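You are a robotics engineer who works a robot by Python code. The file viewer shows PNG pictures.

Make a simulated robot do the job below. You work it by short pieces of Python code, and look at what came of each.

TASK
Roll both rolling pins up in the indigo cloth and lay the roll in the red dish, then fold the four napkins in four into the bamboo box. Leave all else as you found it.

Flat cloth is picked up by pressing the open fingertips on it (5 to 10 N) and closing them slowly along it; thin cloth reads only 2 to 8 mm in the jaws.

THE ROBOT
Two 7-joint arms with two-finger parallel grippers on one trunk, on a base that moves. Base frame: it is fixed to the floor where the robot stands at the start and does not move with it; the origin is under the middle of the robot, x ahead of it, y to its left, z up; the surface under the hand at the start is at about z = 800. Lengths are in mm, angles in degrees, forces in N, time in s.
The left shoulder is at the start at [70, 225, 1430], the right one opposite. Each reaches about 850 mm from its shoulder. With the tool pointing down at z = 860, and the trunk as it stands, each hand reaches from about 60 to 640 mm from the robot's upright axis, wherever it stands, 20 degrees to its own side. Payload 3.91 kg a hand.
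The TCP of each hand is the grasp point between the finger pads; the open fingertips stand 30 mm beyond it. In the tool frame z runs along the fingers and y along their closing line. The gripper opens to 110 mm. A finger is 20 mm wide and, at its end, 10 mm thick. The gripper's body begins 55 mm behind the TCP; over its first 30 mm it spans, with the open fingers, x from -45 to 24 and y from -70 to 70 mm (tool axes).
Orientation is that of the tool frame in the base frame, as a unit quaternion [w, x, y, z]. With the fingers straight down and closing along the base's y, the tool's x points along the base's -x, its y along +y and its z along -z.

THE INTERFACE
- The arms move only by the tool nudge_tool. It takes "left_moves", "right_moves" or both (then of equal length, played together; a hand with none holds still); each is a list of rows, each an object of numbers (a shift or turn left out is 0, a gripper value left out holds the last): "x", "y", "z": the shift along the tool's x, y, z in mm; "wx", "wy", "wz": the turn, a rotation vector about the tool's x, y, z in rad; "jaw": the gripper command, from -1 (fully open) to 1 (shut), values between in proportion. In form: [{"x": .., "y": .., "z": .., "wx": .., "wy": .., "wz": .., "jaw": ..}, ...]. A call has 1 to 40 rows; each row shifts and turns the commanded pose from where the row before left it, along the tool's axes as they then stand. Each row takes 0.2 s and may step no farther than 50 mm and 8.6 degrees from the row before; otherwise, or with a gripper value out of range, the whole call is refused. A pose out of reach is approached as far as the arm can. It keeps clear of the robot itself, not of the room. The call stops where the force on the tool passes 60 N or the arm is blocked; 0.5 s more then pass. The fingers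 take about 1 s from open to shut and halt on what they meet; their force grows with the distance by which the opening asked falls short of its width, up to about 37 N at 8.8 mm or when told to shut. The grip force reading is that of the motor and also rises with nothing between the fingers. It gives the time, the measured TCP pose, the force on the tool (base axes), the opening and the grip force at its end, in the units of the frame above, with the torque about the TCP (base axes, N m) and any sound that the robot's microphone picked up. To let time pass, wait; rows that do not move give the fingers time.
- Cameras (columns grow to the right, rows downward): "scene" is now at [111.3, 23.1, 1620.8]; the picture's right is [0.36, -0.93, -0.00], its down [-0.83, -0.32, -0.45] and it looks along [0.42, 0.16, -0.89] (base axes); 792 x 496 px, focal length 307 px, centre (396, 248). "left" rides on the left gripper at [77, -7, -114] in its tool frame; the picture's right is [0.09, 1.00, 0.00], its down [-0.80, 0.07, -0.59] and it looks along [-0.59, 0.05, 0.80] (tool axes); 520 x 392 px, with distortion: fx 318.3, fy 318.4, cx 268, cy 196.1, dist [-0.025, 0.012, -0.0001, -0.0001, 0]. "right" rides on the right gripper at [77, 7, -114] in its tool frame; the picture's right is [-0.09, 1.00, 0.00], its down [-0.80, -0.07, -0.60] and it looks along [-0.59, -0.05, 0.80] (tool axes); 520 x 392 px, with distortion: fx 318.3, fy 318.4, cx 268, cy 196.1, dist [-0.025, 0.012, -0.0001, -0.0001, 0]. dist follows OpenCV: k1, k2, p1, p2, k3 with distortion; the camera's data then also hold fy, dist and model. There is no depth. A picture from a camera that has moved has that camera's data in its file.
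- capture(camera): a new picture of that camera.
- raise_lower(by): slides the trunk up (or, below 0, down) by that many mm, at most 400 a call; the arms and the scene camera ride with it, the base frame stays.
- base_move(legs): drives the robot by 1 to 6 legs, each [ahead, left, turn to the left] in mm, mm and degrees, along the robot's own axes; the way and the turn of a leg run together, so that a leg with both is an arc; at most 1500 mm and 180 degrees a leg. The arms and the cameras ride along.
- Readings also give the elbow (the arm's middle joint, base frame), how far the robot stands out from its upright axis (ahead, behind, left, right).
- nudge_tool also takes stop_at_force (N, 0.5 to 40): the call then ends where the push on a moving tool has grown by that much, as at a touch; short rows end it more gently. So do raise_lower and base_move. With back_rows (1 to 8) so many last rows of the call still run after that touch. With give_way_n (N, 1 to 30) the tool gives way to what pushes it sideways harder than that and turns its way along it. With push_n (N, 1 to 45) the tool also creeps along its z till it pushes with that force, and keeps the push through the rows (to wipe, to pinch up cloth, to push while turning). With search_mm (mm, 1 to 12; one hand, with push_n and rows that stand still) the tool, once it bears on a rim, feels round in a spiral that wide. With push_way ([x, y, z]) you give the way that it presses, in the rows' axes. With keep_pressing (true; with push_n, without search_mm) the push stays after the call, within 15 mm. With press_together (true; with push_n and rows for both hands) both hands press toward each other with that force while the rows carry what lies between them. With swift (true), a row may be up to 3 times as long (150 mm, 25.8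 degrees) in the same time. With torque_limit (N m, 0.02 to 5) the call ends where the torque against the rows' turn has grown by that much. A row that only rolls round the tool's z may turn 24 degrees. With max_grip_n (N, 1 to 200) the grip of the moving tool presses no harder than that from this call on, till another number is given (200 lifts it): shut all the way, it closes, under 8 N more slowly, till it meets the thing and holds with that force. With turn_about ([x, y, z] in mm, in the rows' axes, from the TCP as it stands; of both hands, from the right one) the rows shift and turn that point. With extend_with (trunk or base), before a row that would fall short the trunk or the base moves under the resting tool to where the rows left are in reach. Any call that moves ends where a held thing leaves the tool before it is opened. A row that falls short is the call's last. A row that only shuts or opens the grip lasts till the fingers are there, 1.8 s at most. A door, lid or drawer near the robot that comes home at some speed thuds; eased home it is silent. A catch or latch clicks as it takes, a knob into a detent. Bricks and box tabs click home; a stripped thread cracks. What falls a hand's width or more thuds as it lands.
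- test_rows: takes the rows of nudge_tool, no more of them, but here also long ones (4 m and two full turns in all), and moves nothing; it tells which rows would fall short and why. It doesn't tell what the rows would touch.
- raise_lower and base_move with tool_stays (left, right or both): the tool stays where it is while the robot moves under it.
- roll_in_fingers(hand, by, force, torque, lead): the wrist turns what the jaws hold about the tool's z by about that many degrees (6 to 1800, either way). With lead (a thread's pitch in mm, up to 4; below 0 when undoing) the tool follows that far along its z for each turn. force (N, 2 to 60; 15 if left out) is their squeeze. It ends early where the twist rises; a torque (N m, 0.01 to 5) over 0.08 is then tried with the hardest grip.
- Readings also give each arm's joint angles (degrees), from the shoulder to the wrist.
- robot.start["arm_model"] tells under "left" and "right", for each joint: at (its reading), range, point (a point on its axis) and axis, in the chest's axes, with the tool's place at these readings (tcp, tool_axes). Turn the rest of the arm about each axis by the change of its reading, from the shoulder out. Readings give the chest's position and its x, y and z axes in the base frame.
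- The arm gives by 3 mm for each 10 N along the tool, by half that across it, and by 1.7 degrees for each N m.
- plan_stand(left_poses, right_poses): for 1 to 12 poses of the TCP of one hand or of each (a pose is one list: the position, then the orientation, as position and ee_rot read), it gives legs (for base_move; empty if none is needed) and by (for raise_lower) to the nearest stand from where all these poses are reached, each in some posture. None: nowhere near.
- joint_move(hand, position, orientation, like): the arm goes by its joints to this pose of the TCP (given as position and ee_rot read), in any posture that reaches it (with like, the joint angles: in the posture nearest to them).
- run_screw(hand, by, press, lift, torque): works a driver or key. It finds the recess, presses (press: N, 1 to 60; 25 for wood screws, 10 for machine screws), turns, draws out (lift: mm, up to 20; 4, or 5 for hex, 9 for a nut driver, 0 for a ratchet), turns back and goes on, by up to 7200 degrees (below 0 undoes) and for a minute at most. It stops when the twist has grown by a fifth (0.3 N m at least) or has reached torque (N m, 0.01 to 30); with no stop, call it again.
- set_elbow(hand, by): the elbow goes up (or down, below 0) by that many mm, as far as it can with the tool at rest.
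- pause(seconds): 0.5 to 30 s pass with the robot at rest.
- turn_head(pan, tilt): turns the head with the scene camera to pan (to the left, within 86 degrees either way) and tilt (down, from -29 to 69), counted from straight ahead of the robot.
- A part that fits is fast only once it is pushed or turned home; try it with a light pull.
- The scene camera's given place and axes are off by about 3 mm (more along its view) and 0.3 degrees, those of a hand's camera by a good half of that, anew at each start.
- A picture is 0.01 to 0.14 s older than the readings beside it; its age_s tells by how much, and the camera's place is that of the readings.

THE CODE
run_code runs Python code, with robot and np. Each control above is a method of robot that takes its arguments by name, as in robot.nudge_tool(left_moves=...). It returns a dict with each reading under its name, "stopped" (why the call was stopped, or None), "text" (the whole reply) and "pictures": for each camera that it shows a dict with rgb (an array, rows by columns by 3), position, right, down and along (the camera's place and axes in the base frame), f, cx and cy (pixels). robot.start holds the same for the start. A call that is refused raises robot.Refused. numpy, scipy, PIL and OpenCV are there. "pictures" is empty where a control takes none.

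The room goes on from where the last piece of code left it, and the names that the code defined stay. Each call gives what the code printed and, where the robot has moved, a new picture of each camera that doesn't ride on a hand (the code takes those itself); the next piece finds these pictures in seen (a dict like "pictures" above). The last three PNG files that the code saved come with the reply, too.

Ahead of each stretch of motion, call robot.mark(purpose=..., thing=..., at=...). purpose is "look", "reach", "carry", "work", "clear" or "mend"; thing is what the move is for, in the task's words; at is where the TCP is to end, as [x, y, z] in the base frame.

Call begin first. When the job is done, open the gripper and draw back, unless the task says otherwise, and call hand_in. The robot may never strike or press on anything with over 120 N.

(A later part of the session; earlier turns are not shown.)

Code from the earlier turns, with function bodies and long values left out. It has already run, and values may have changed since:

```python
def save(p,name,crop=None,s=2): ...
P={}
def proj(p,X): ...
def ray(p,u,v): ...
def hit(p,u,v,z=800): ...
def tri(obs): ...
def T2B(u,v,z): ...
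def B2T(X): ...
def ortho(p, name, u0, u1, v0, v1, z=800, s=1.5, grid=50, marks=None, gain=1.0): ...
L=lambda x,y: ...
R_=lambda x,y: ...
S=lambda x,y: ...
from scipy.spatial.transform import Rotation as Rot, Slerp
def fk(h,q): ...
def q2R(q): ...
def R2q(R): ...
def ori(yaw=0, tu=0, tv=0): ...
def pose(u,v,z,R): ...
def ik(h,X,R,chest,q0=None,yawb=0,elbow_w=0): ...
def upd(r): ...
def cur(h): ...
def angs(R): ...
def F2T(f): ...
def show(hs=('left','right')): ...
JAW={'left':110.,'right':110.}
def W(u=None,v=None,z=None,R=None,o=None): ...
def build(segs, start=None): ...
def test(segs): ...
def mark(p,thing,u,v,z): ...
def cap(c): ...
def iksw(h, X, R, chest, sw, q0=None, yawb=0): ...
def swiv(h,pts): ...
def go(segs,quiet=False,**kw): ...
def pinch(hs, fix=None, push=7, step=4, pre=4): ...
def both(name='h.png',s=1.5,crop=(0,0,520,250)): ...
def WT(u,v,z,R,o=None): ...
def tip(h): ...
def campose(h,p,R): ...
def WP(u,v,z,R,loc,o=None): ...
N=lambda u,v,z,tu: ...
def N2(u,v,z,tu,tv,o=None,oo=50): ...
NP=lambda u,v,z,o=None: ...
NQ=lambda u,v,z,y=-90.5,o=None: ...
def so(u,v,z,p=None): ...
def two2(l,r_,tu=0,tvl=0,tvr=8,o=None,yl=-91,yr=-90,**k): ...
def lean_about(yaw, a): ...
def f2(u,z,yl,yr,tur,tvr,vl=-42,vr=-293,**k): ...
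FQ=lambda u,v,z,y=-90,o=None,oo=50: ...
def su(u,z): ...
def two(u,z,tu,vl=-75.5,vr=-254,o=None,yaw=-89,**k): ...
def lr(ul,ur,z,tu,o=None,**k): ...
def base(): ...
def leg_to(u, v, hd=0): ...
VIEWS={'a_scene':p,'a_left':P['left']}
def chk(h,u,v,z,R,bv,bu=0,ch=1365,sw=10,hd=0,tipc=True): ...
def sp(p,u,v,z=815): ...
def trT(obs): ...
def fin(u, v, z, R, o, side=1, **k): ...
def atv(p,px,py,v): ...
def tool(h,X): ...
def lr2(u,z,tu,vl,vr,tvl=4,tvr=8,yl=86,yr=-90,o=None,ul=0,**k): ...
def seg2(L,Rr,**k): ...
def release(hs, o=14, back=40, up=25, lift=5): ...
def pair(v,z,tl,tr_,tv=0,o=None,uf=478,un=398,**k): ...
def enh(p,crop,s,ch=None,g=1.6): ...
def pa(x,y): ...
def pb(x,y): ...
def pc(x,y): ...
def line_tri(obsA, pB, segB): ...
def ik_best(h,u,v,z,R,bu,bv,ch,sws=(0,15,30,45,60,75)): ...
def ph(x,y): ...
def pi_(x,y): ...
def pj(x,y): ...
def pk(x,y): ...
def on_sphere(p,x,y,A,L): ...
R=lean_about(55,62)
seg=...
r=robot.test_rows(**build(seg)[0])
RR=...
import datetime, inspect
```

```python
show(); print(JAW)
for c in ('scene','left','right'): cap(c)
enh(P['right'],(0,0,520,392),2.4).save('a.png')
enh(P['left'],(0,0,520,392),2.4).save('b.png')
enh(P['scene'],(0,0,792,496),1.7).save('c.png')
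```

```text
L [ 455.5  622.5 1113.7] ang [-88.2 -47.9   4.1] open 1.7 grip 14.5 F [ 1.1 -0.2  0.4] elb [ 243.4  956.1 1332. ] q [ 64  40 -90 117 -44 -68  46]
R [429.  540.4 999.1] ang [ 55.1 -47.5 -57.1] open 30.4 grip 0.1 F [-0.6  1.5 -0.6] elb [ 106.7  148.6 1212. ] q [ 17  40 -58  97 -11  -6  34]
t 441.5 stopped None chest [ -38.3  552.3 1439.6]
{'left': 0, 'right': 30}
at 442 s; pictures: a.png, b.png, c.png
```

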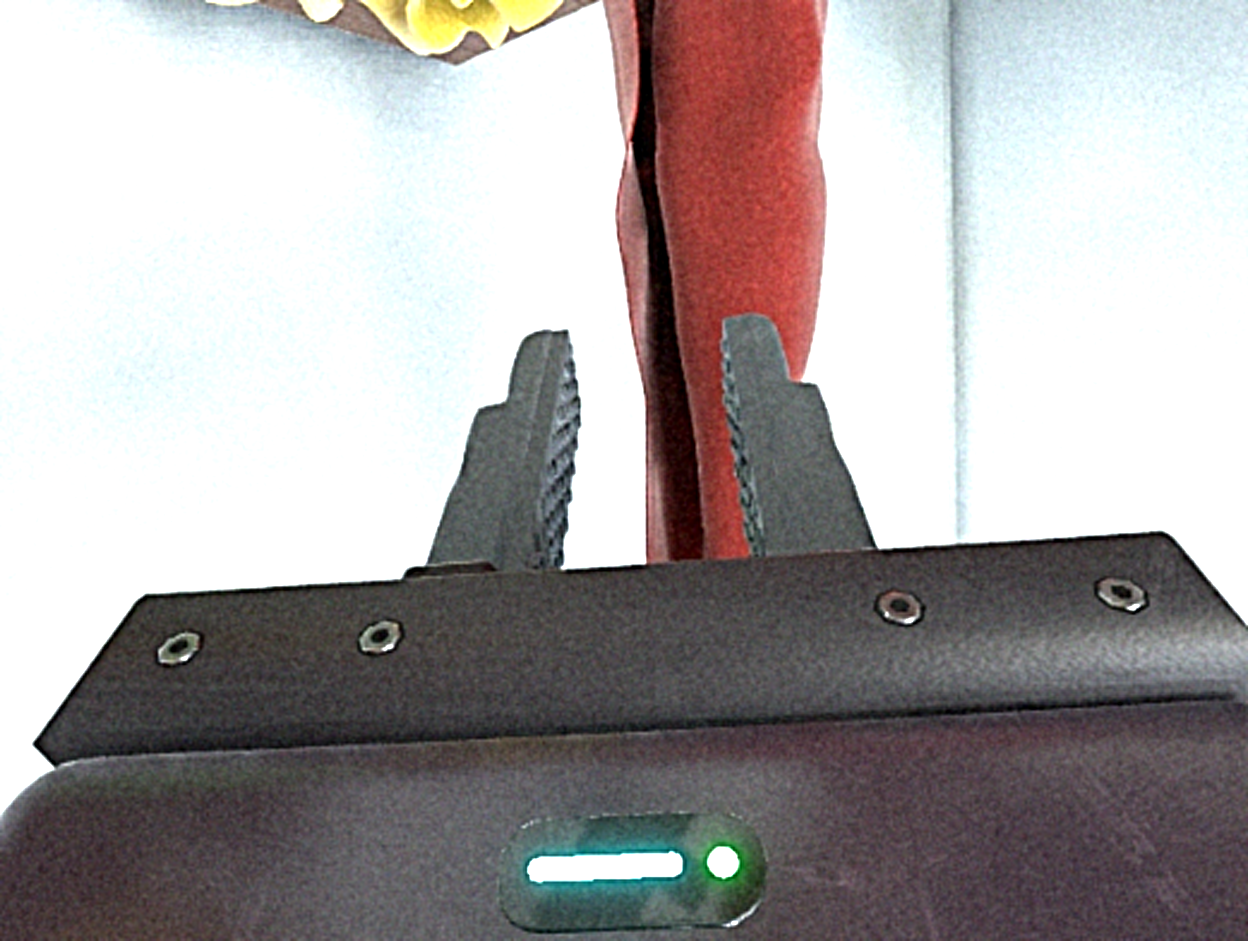

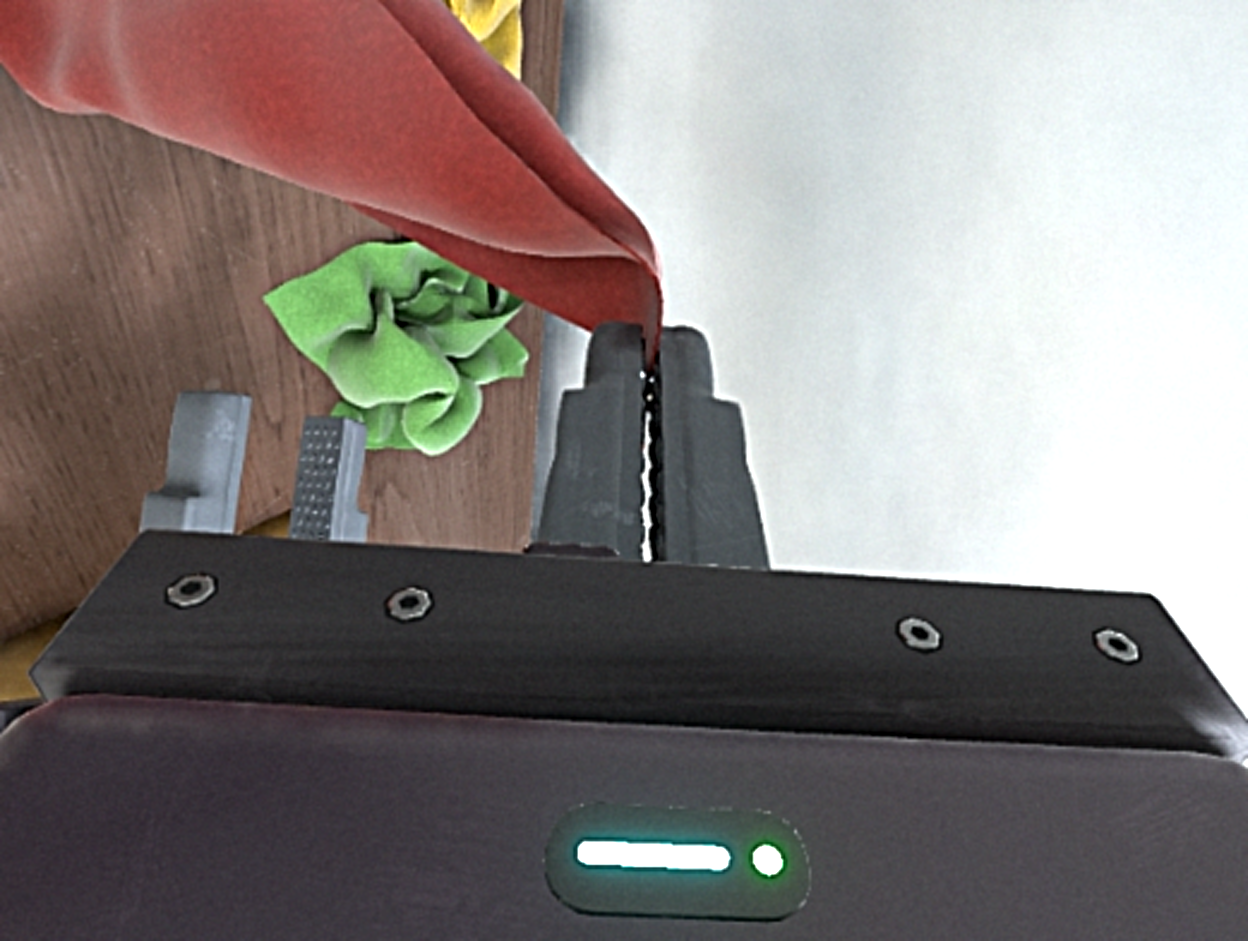

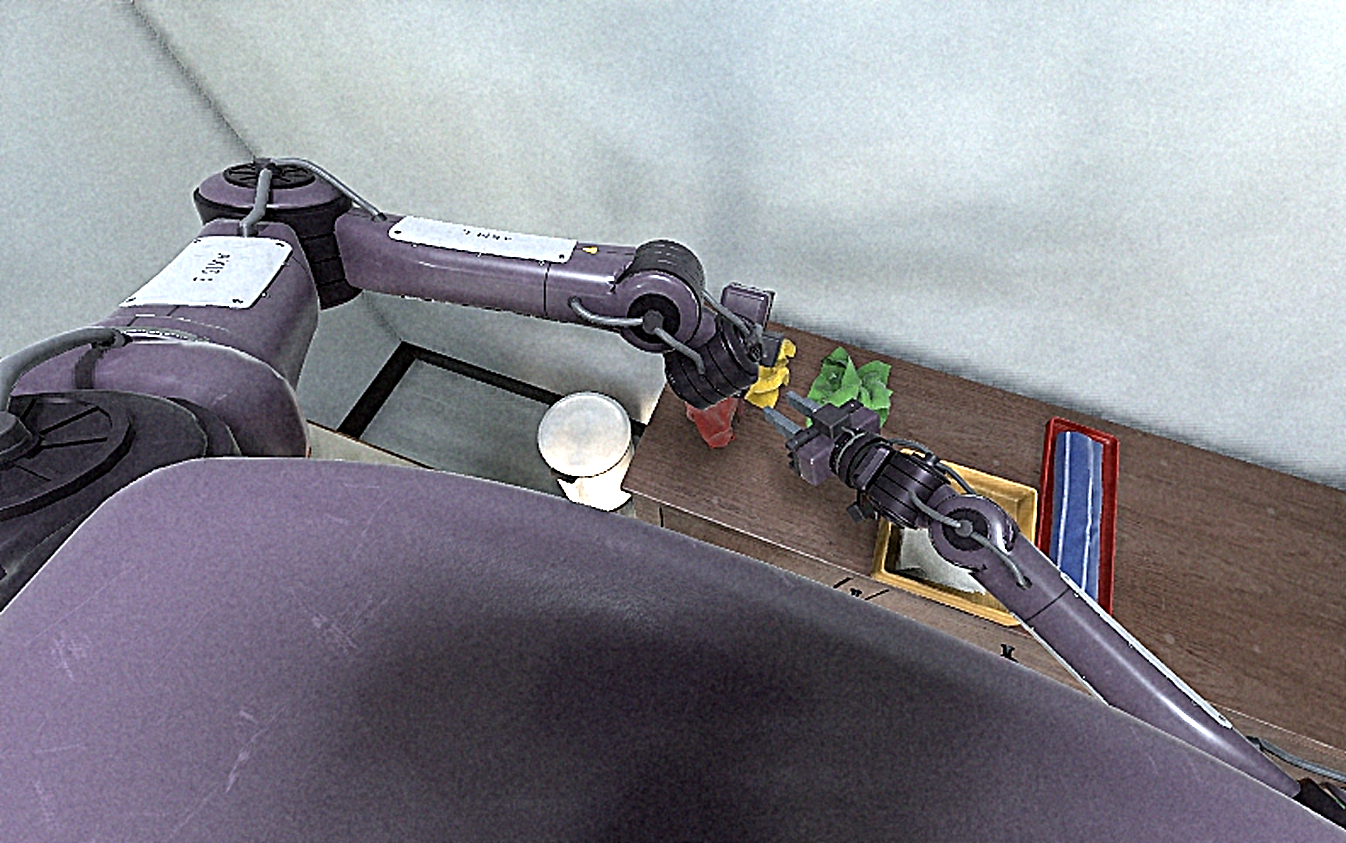

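```python
pR,pL=P['right'],P['left']
seg=[(1105/4.5,620/4.5),(650/4.5,382/4.5)]
for (x,y) in [(648,560),(648,500),(645,400),(635,330),(620,230),(628,150)]:
    X=line_tri((pR,x/2.4,y/2.4),pL,seg)
    print((x,y),X,'tool',tool('right',X),'inL',np.round(proj(pL,T2B(*X))*2.4))
print(tip('right'),tip('left'))
enh(pR,(200,0,380,240),5,g=2.2).save('a.png')
enh(pL,(0,0,300,200),4.5,g=1.9).save('b.png')
```

```text
(648, 560) [ 486.8  611.8 1046.1] tool [-84.4  -6.4  59. ] inL [526. 297.]
(648, 500) [ 485.1  611.9 1027.2] tool [-67.2  -4.9  67.1] inL [473. 270.]
(645, 400) [483.1 611.4 996.8] tool [-39.7  -3.3  79.9] inL [400. 232.]
(635, 330) [483.6 609.8 976.3] tool [-21.1  -4.6  88.6] inL [362. 212.]
(620, 230) [484.5 607.5 948.2] tool [  4.4  -6.6 100.6] inL [315. 187.]
(628, 150) [480.6 608.9 927. ] tool [ 23.6  -2.5 109.5] inL [269. 163.]
[444.3 562.  985.1] [ 477.7  621.  1093.6]
at 442 s; pictures: a.png, b.png
```

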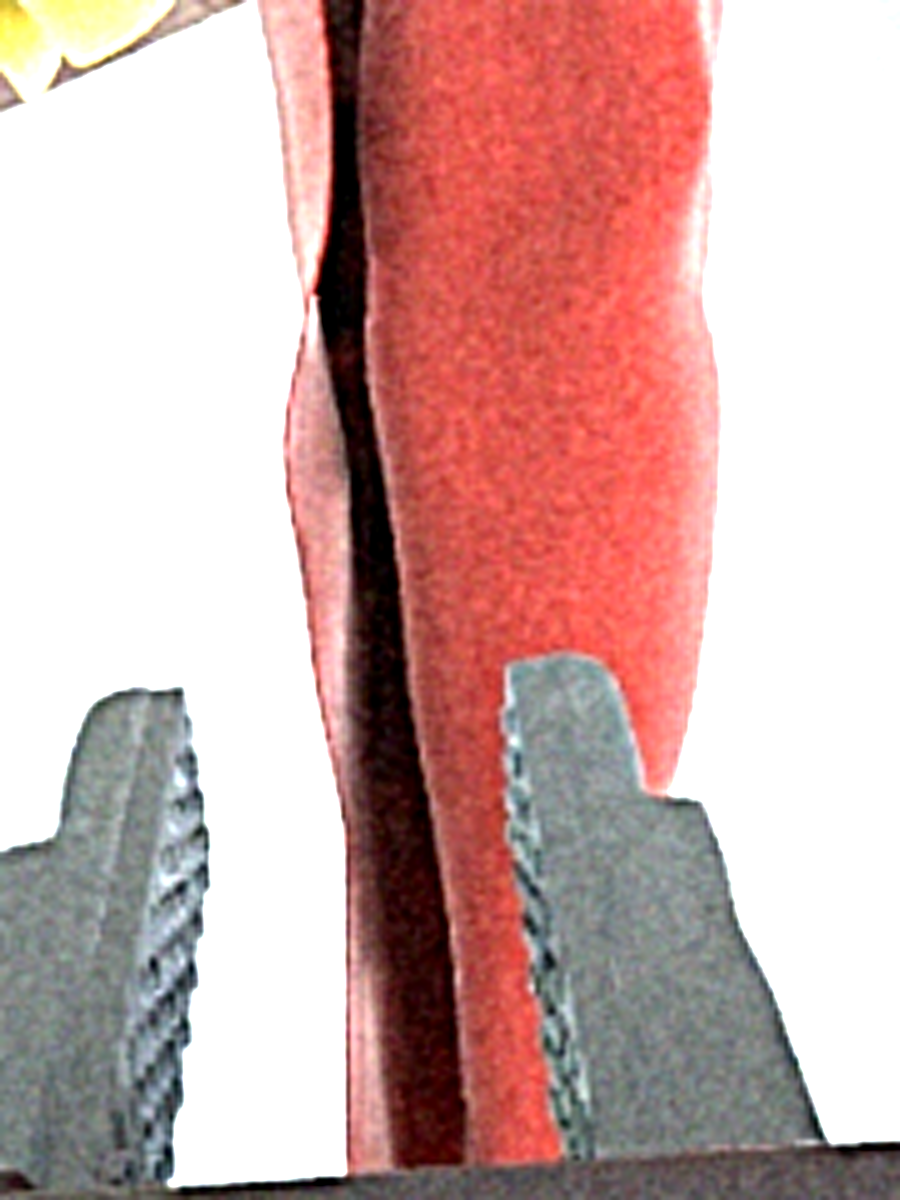

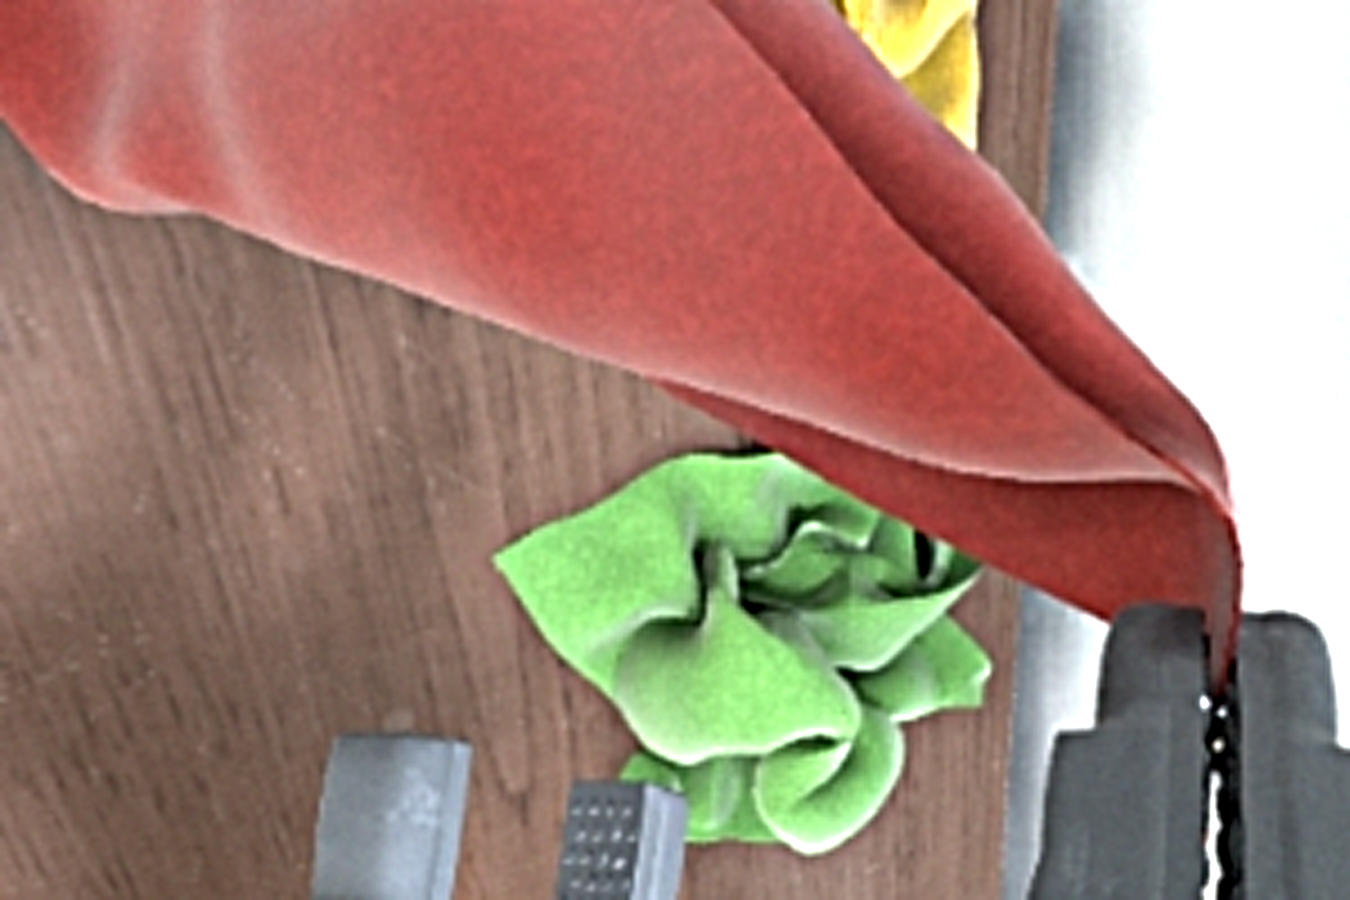

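```python
E=np.array([483.6,609.8,976.]); dd=np.array([np.cos(np.radians(55)),np.sin(np.radians(55)),0]); yy=np.array([-dd[1],dd[0],0])
print(B2T(RR.apply([0,1,0])),B2T(RR.apply([0,0,1])))
q=E+3*yy+2*dd
seg=[dict(right=fin(*q,RR,20),s=22)]
t=robot.test_rows(**build(seg)[0]); print(t['text'][:300])
mark('mend','second corner of the red napkin',486,625,860)
go(seg)
for c in ('left','right'): cap(c)
enh(P['right'],(170,0,410,235),4.5,g=2.0).save('a.png')
enh(P['left'],(0,0,300,230),4.2,g=1.9).save('b.png')
```

```text
[-0.8  0.6  0. ] [ 0.5  0.7 -0.5]
every row is in reach
R [475.4 586.7 990.1] ang [ 55.1 -47.3 -57. ] open 20.5 grip 0.2 F [-0.4  0.5 -1.5] elb [ 146.1  196.8 1197. ] q [ 24  29 -60  85 -13  -7  34]
t 442.6 stopped None chest [ -37.8  553.1 1439.2]
at 443 s; pictures: scene, a.png, b.png
```

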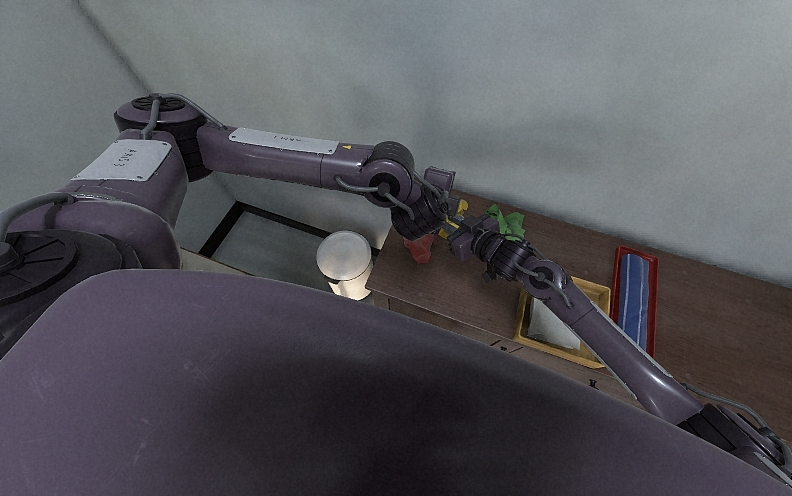

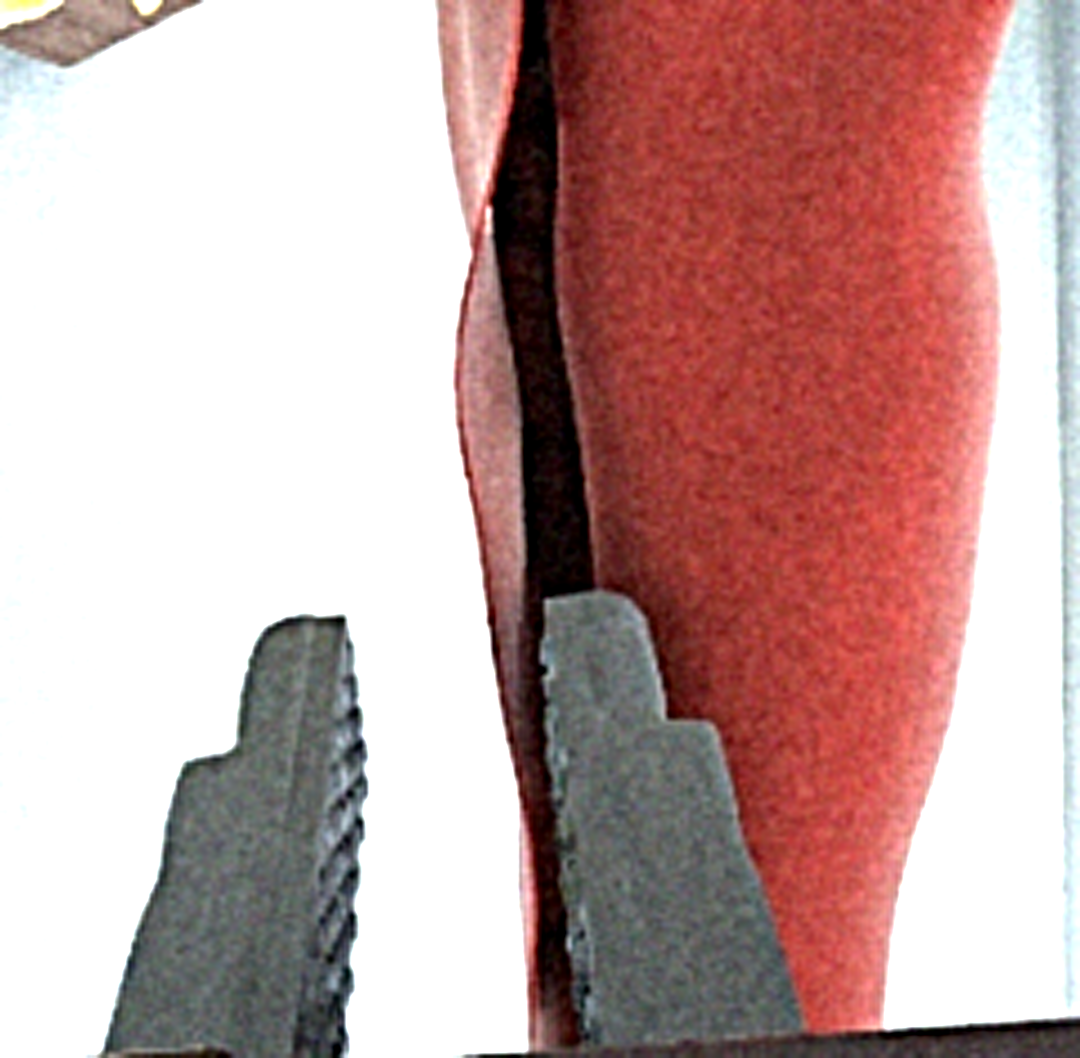

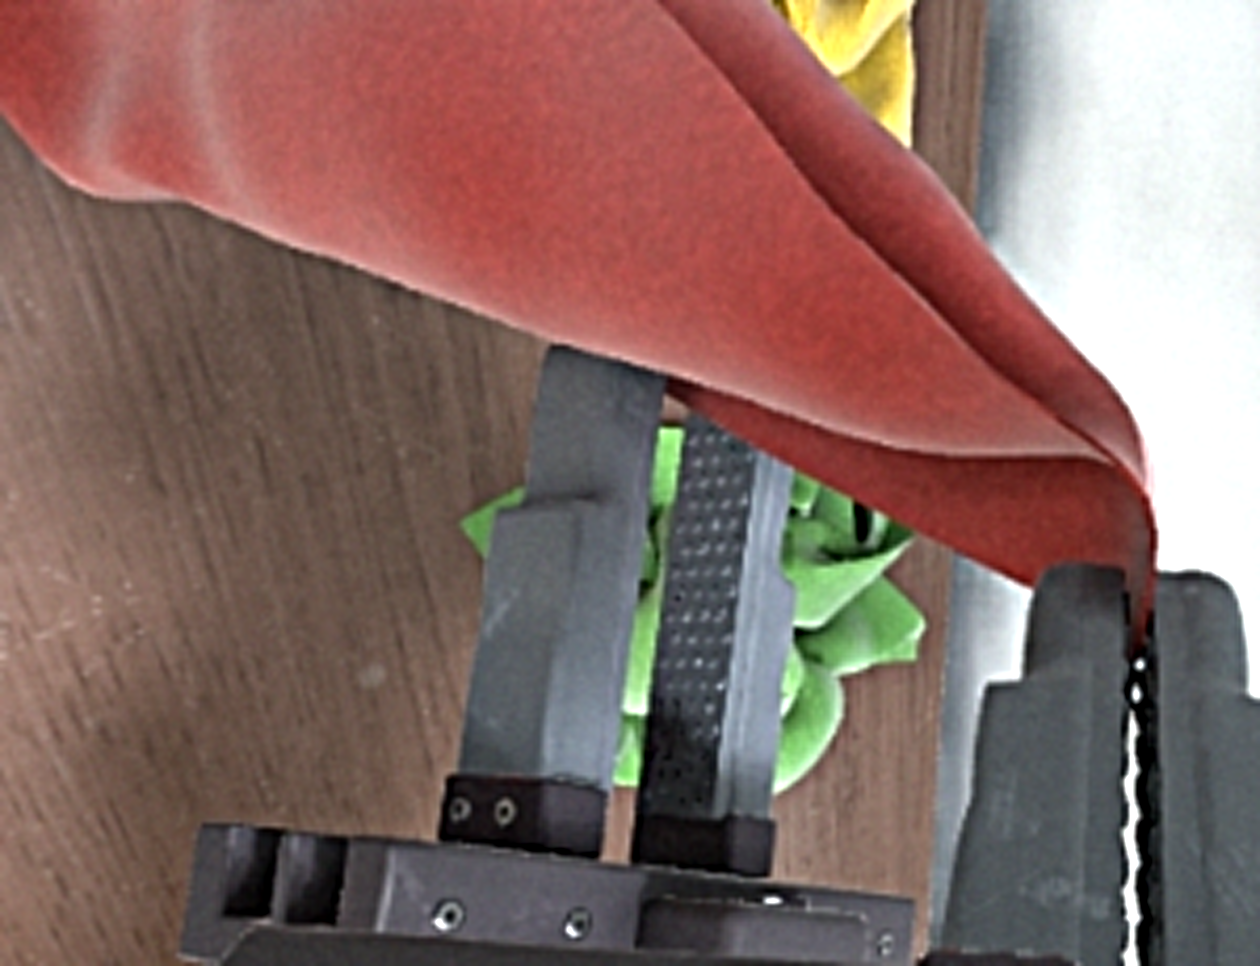

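```python
q=E+1.5*yy+22*dd+[0,0,-3]
go([dict(right=fin(*q,RR,13),n=3,ramp=True)])
for c in ('left','right'): cap(c)
enh(P['right'],(170,0,410,235),4.5,g=2.0).save('a.png')
enh(P['left'],(0,0,300,230),4.2,g=1.9).save('b.png')
```

```text
R [485.2 603.4 986.9] ang [ 54.9 -46.6 -56.6] open 13.5 grip 0.0 F [ 0.2  0.9 -0.2] elb [ 157.1  214.2 1193. ] q [ 26  25 -61  81 -14  -7  34]
t 443.7 stopped None chest [ -37.9  552.9 1439.2]
at 444 s; pictures: scene, a.png, b.png
```

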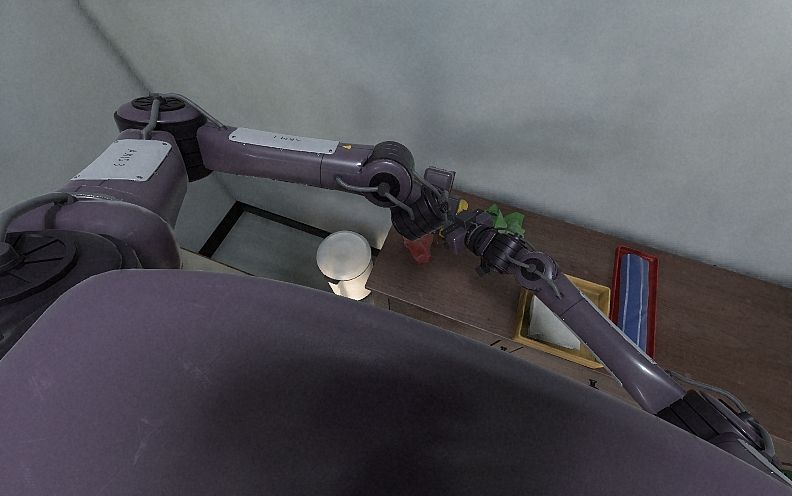

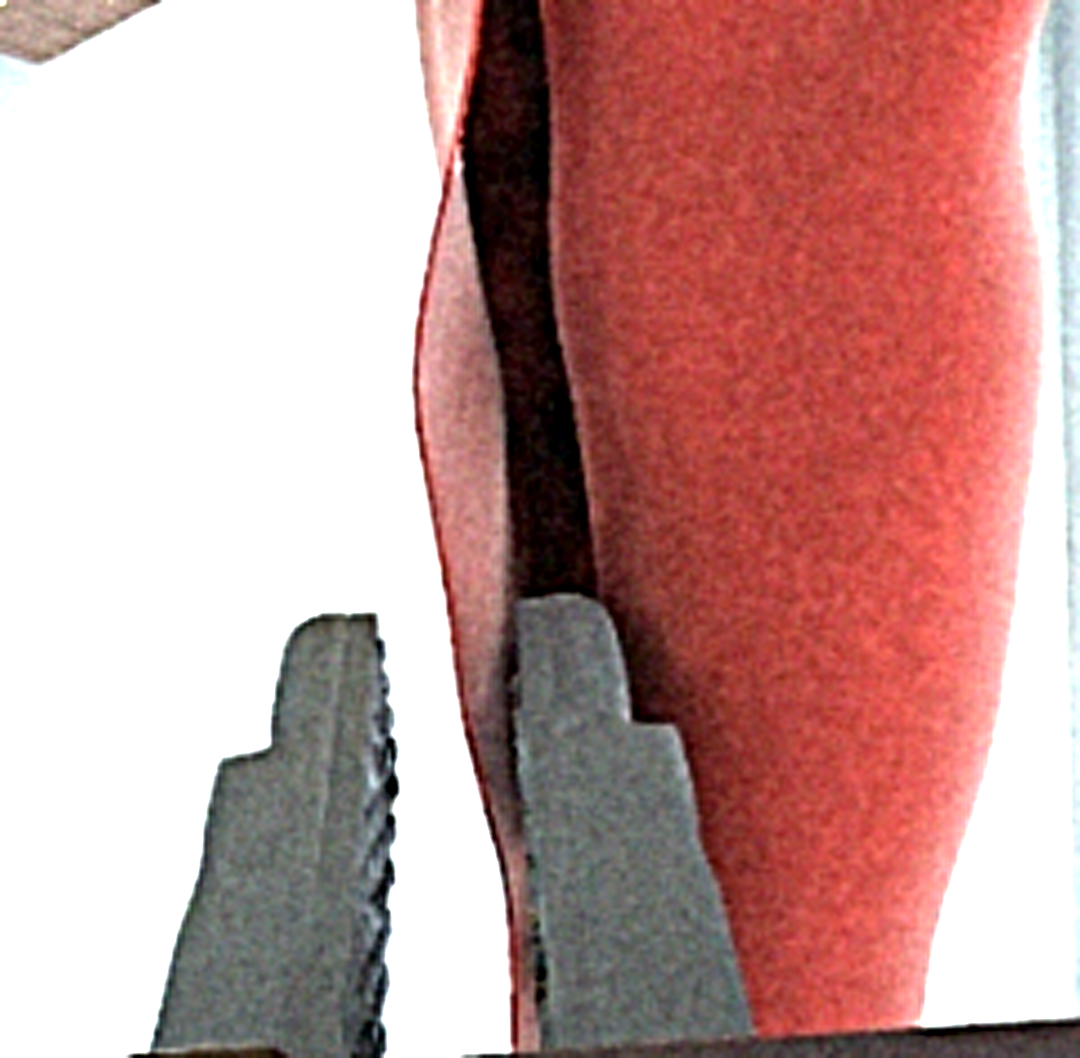

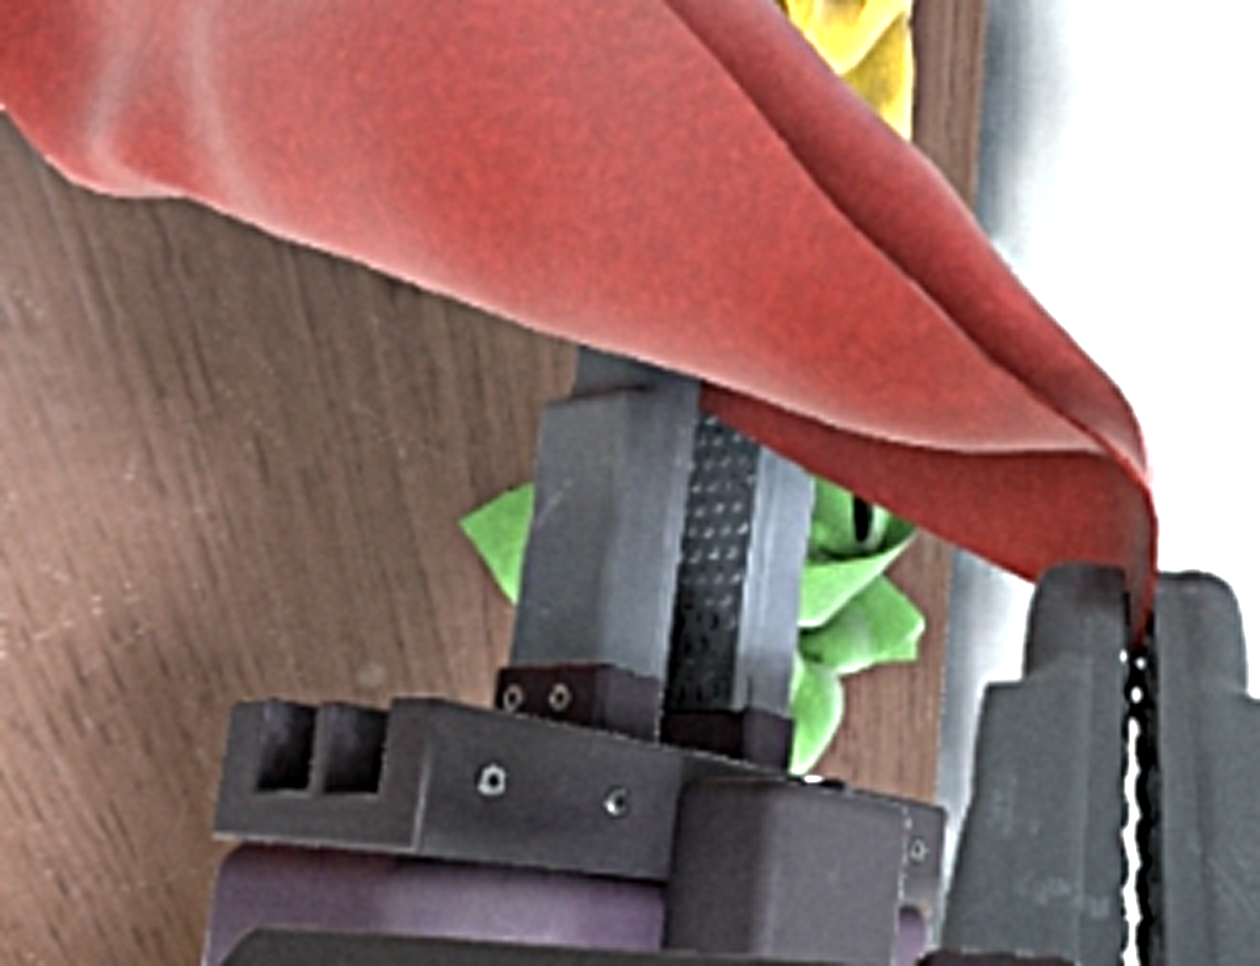

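```python
q=E+2.5*yy+28*dd; q[2]=905
go([dict(right=fin(*q,RR,8),n=6)])
for c in ('left','right'): cap(c)
enh(P['right'],(170,0,410,235),4.5,g=2.0).save('a.png')
enh(P['left'],(0,0,300,230),4.2,g=1.9).save('b.png')
```

```text
R [485.8 609.9 919.3] ang [ 55.2 -47.1 -57.2] open 8.2 grip 0.0 F [-1.   1.3 -1.2] elb [ 158.2  251.5 1181. ] q [ 25  18 -63  65 -10   2  29]
t 445.3 stopped None chest [ -37.9  553.1 1439.2]
at 446 s; pictures: scene, a.png, b.png
```

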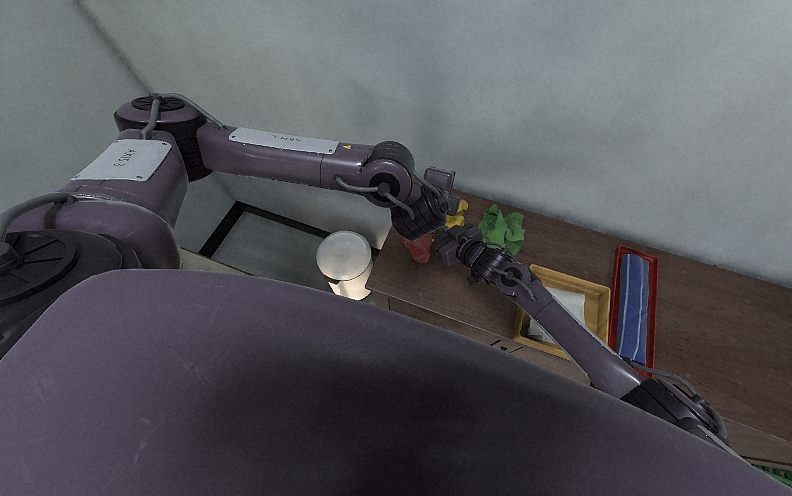

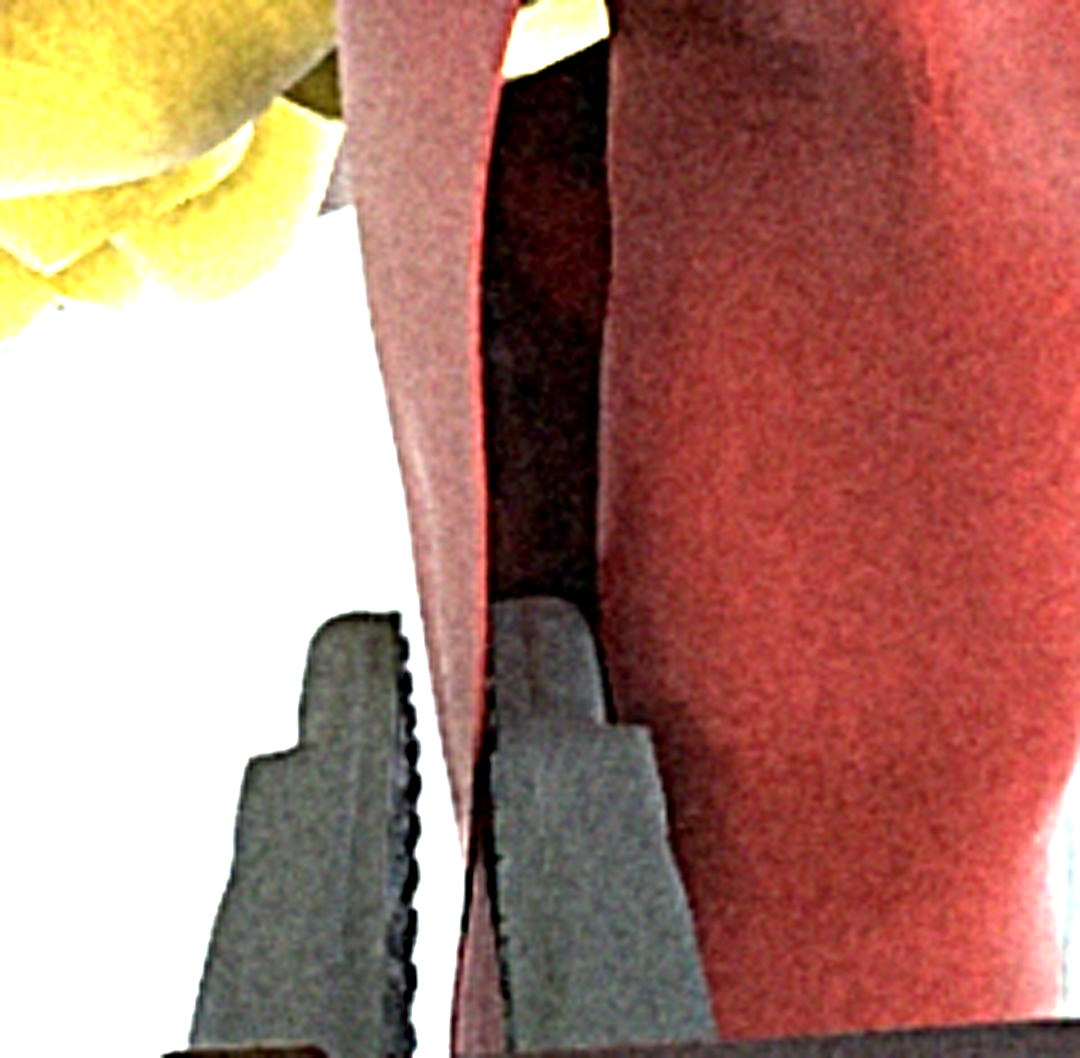

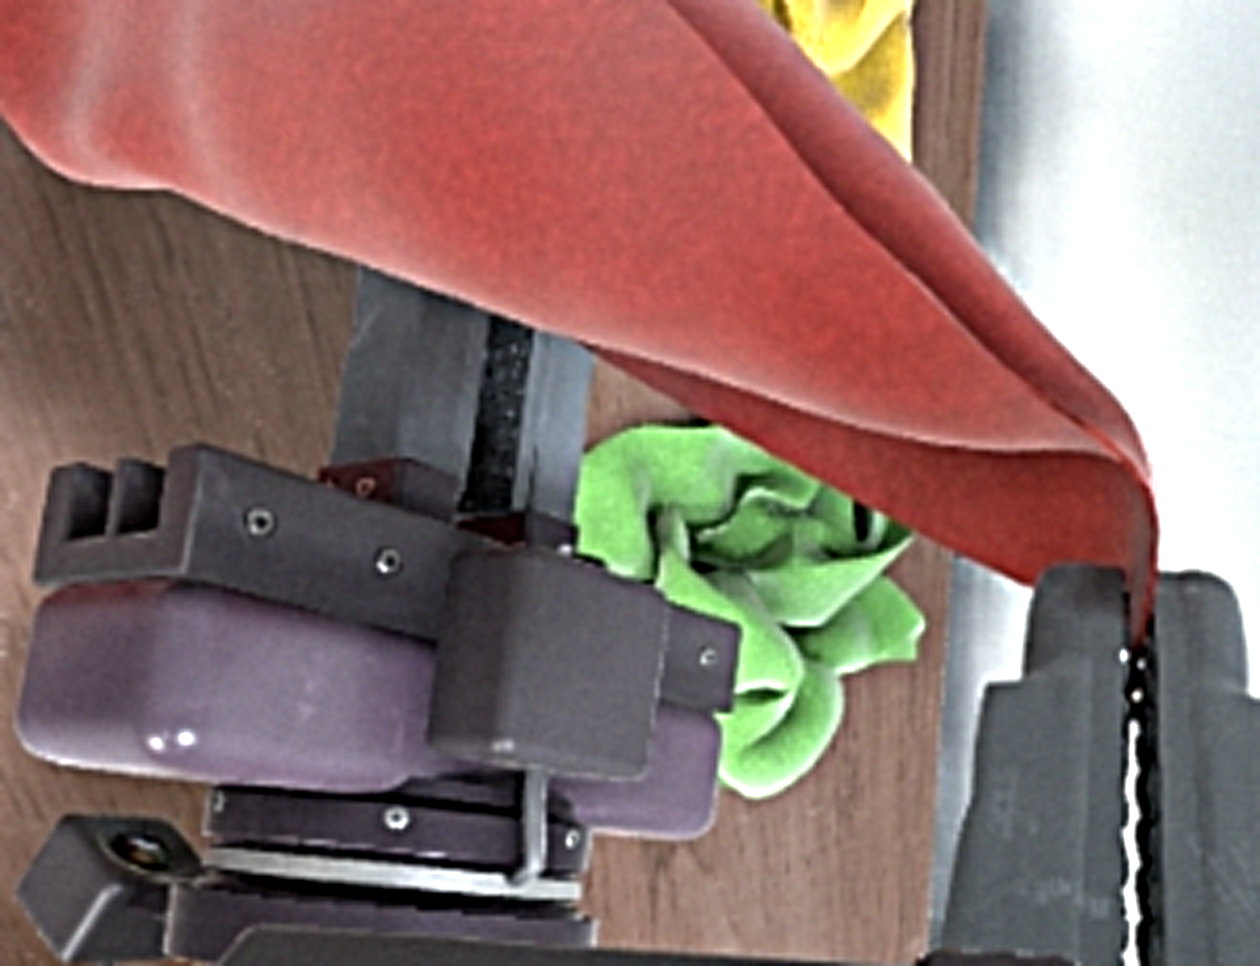

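```python
q=E+2.5*yy+28*dd; q[2]=858
go([dict(right=fin(*q,RR,8),n=4)])
for c in ('left','right'): cap(c)
enh(P['right'],(170,0,410,235),4.5,g=2.4).save('a.png')
enh(P['left'],(0,0,300,230),4.2,g=1.9).save('b.png')
```

```text
R [484.8 610.9 872.3] ang [ 54.6 -47.5 -57.1] open 8.2 grip 0.2 F [-1.1  0.8 -0.3] elb [ 162.6  284.3 1175. ] q [ 26  12 -64  51  -8  10  26]
t 447.2 stopped None chest [ -37.9  553.3 1439.2]
at 447 s; pictures: scene, a.png, b.png
```

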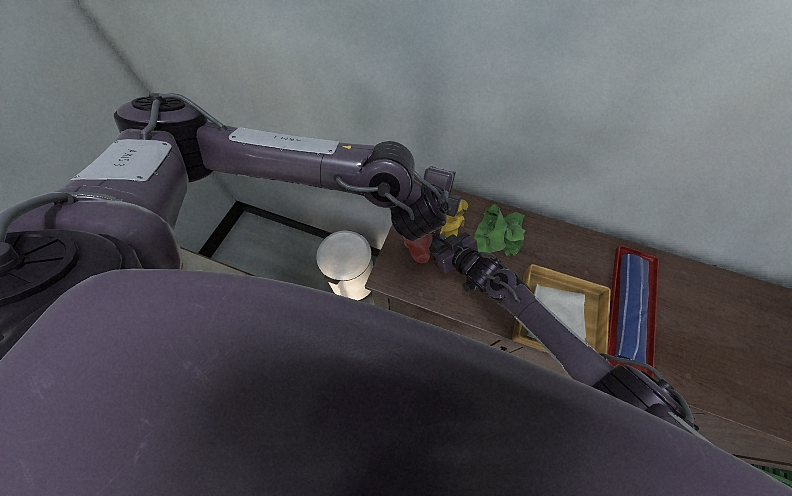

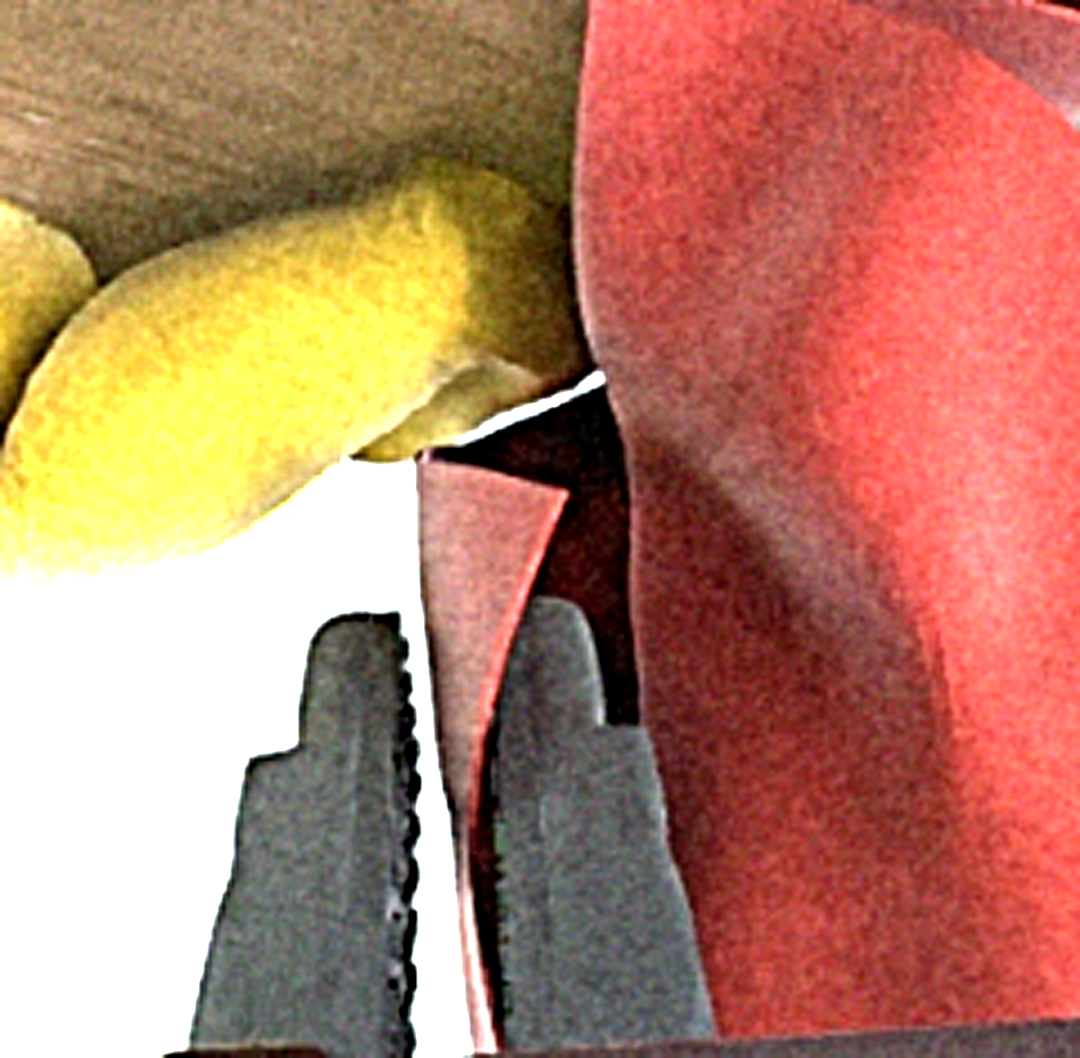

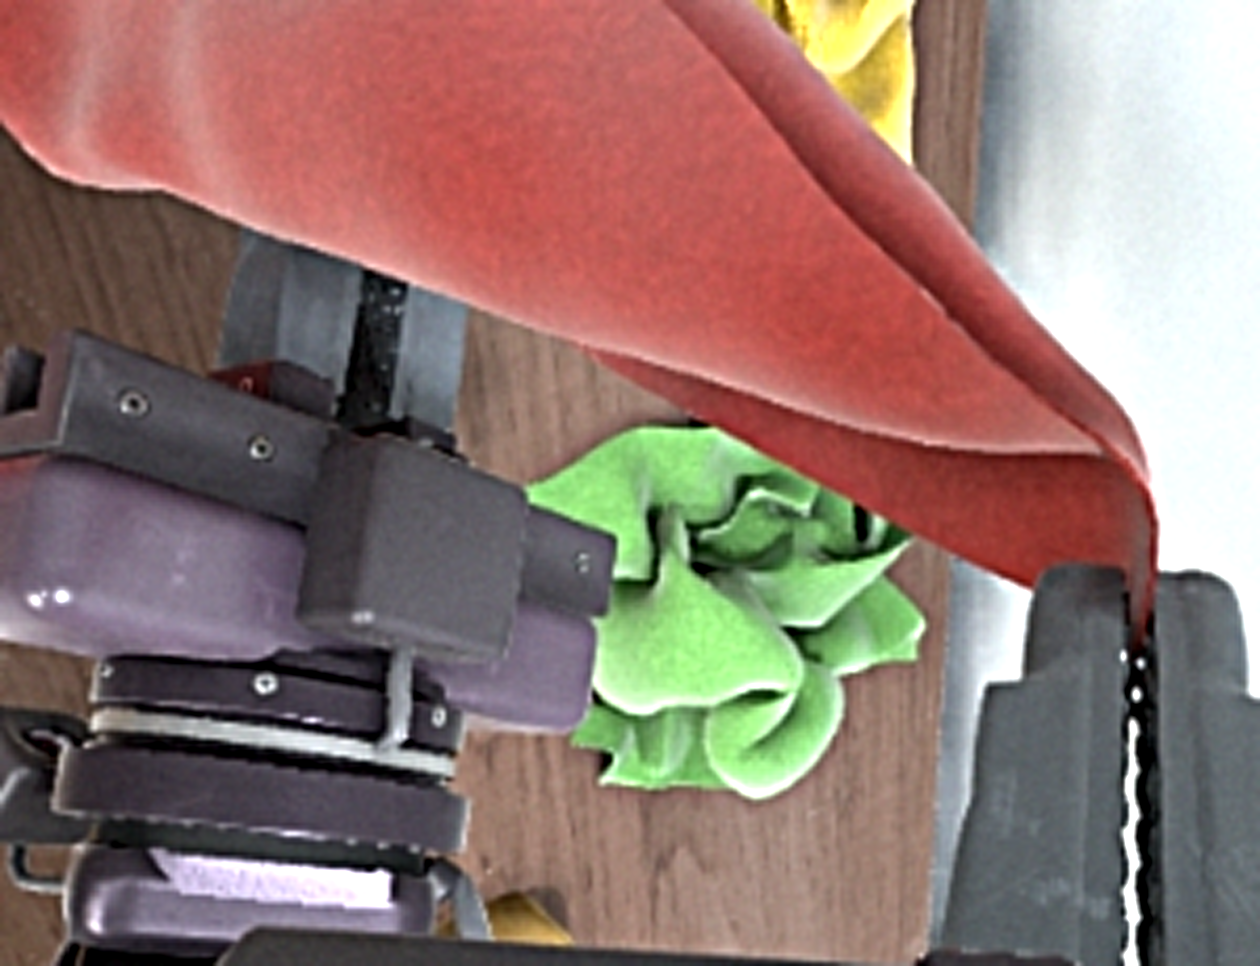

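```python
t0=tip('right')
go([dict(right=WT(t0[0],t0[1],t0[2]-12,RR),n=2),dict(right=W(o=0),n=1)])
for c in ('left','right'): cap(c)
enh(P['right'],(170,0,410,235),4.5,g=2.4).save('a.png')
print(tip('right'),tip('left'),np.linalg.norm(tip('right')-tip('left')))
from scipy.spatial.transform import Slerp
def spread_segs(A1,RL1,RR1,span=243,n=6):
    A0=tip('left');B0=tip('right');RL0=cur('left')[1];RR0=cur('right')[1]
    sl=Slerp([0,1],Rot.concatenate([RL0,RL1]));sr=Slerp([0,1],Rot.concatenate([RR0,RR1]))
    d0=(B0-A0);r0=np.linalg.norm(d0);d0/=r0;d1=np.array([0,-1.,0]);om=np.arccos(d0@d1);out=[]
    for i in range(1,n+1):
        a=i/n;d=(np.sin((1-a)*om)*d0+np.sin(a*om)*d1)/np.sin(om)
        A=A0+(np.array(A1)-A0)*a;B=A+d*min(span,r0-(r0-span)*a*3 if a<1/3 else span)
        out.append(dict(left=WT(*A,sl(a)),right=WT(*B,sr(a)),s=30))
    return out
seg=spread_segs((335,672,1075),ori(-90,-40,15),ori(90,-40,15))
t=robot.test_rows(**build(seg)[0]); print(len(build(seg)[0]['left_moves']),t['text'][:900])
```

```text
R [485.6 610.8 860. ] ang [ 55.1 -47.  -57.1] open 1.7 grip 20.6 F [-1.4  0.3 -0.2] elb [ 167.7  296.6 1176. ] q [ 27   9 -64  45  -8  13  26]
t 448.8 stopped None chest [ -38.   553.2 1439.2]
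[500.7 632.6 845.9] [ 477.6  621.7 1093.6] 249.0021545439609
17 every row is in reach
at 449 s; pictures: scene, a.png
```

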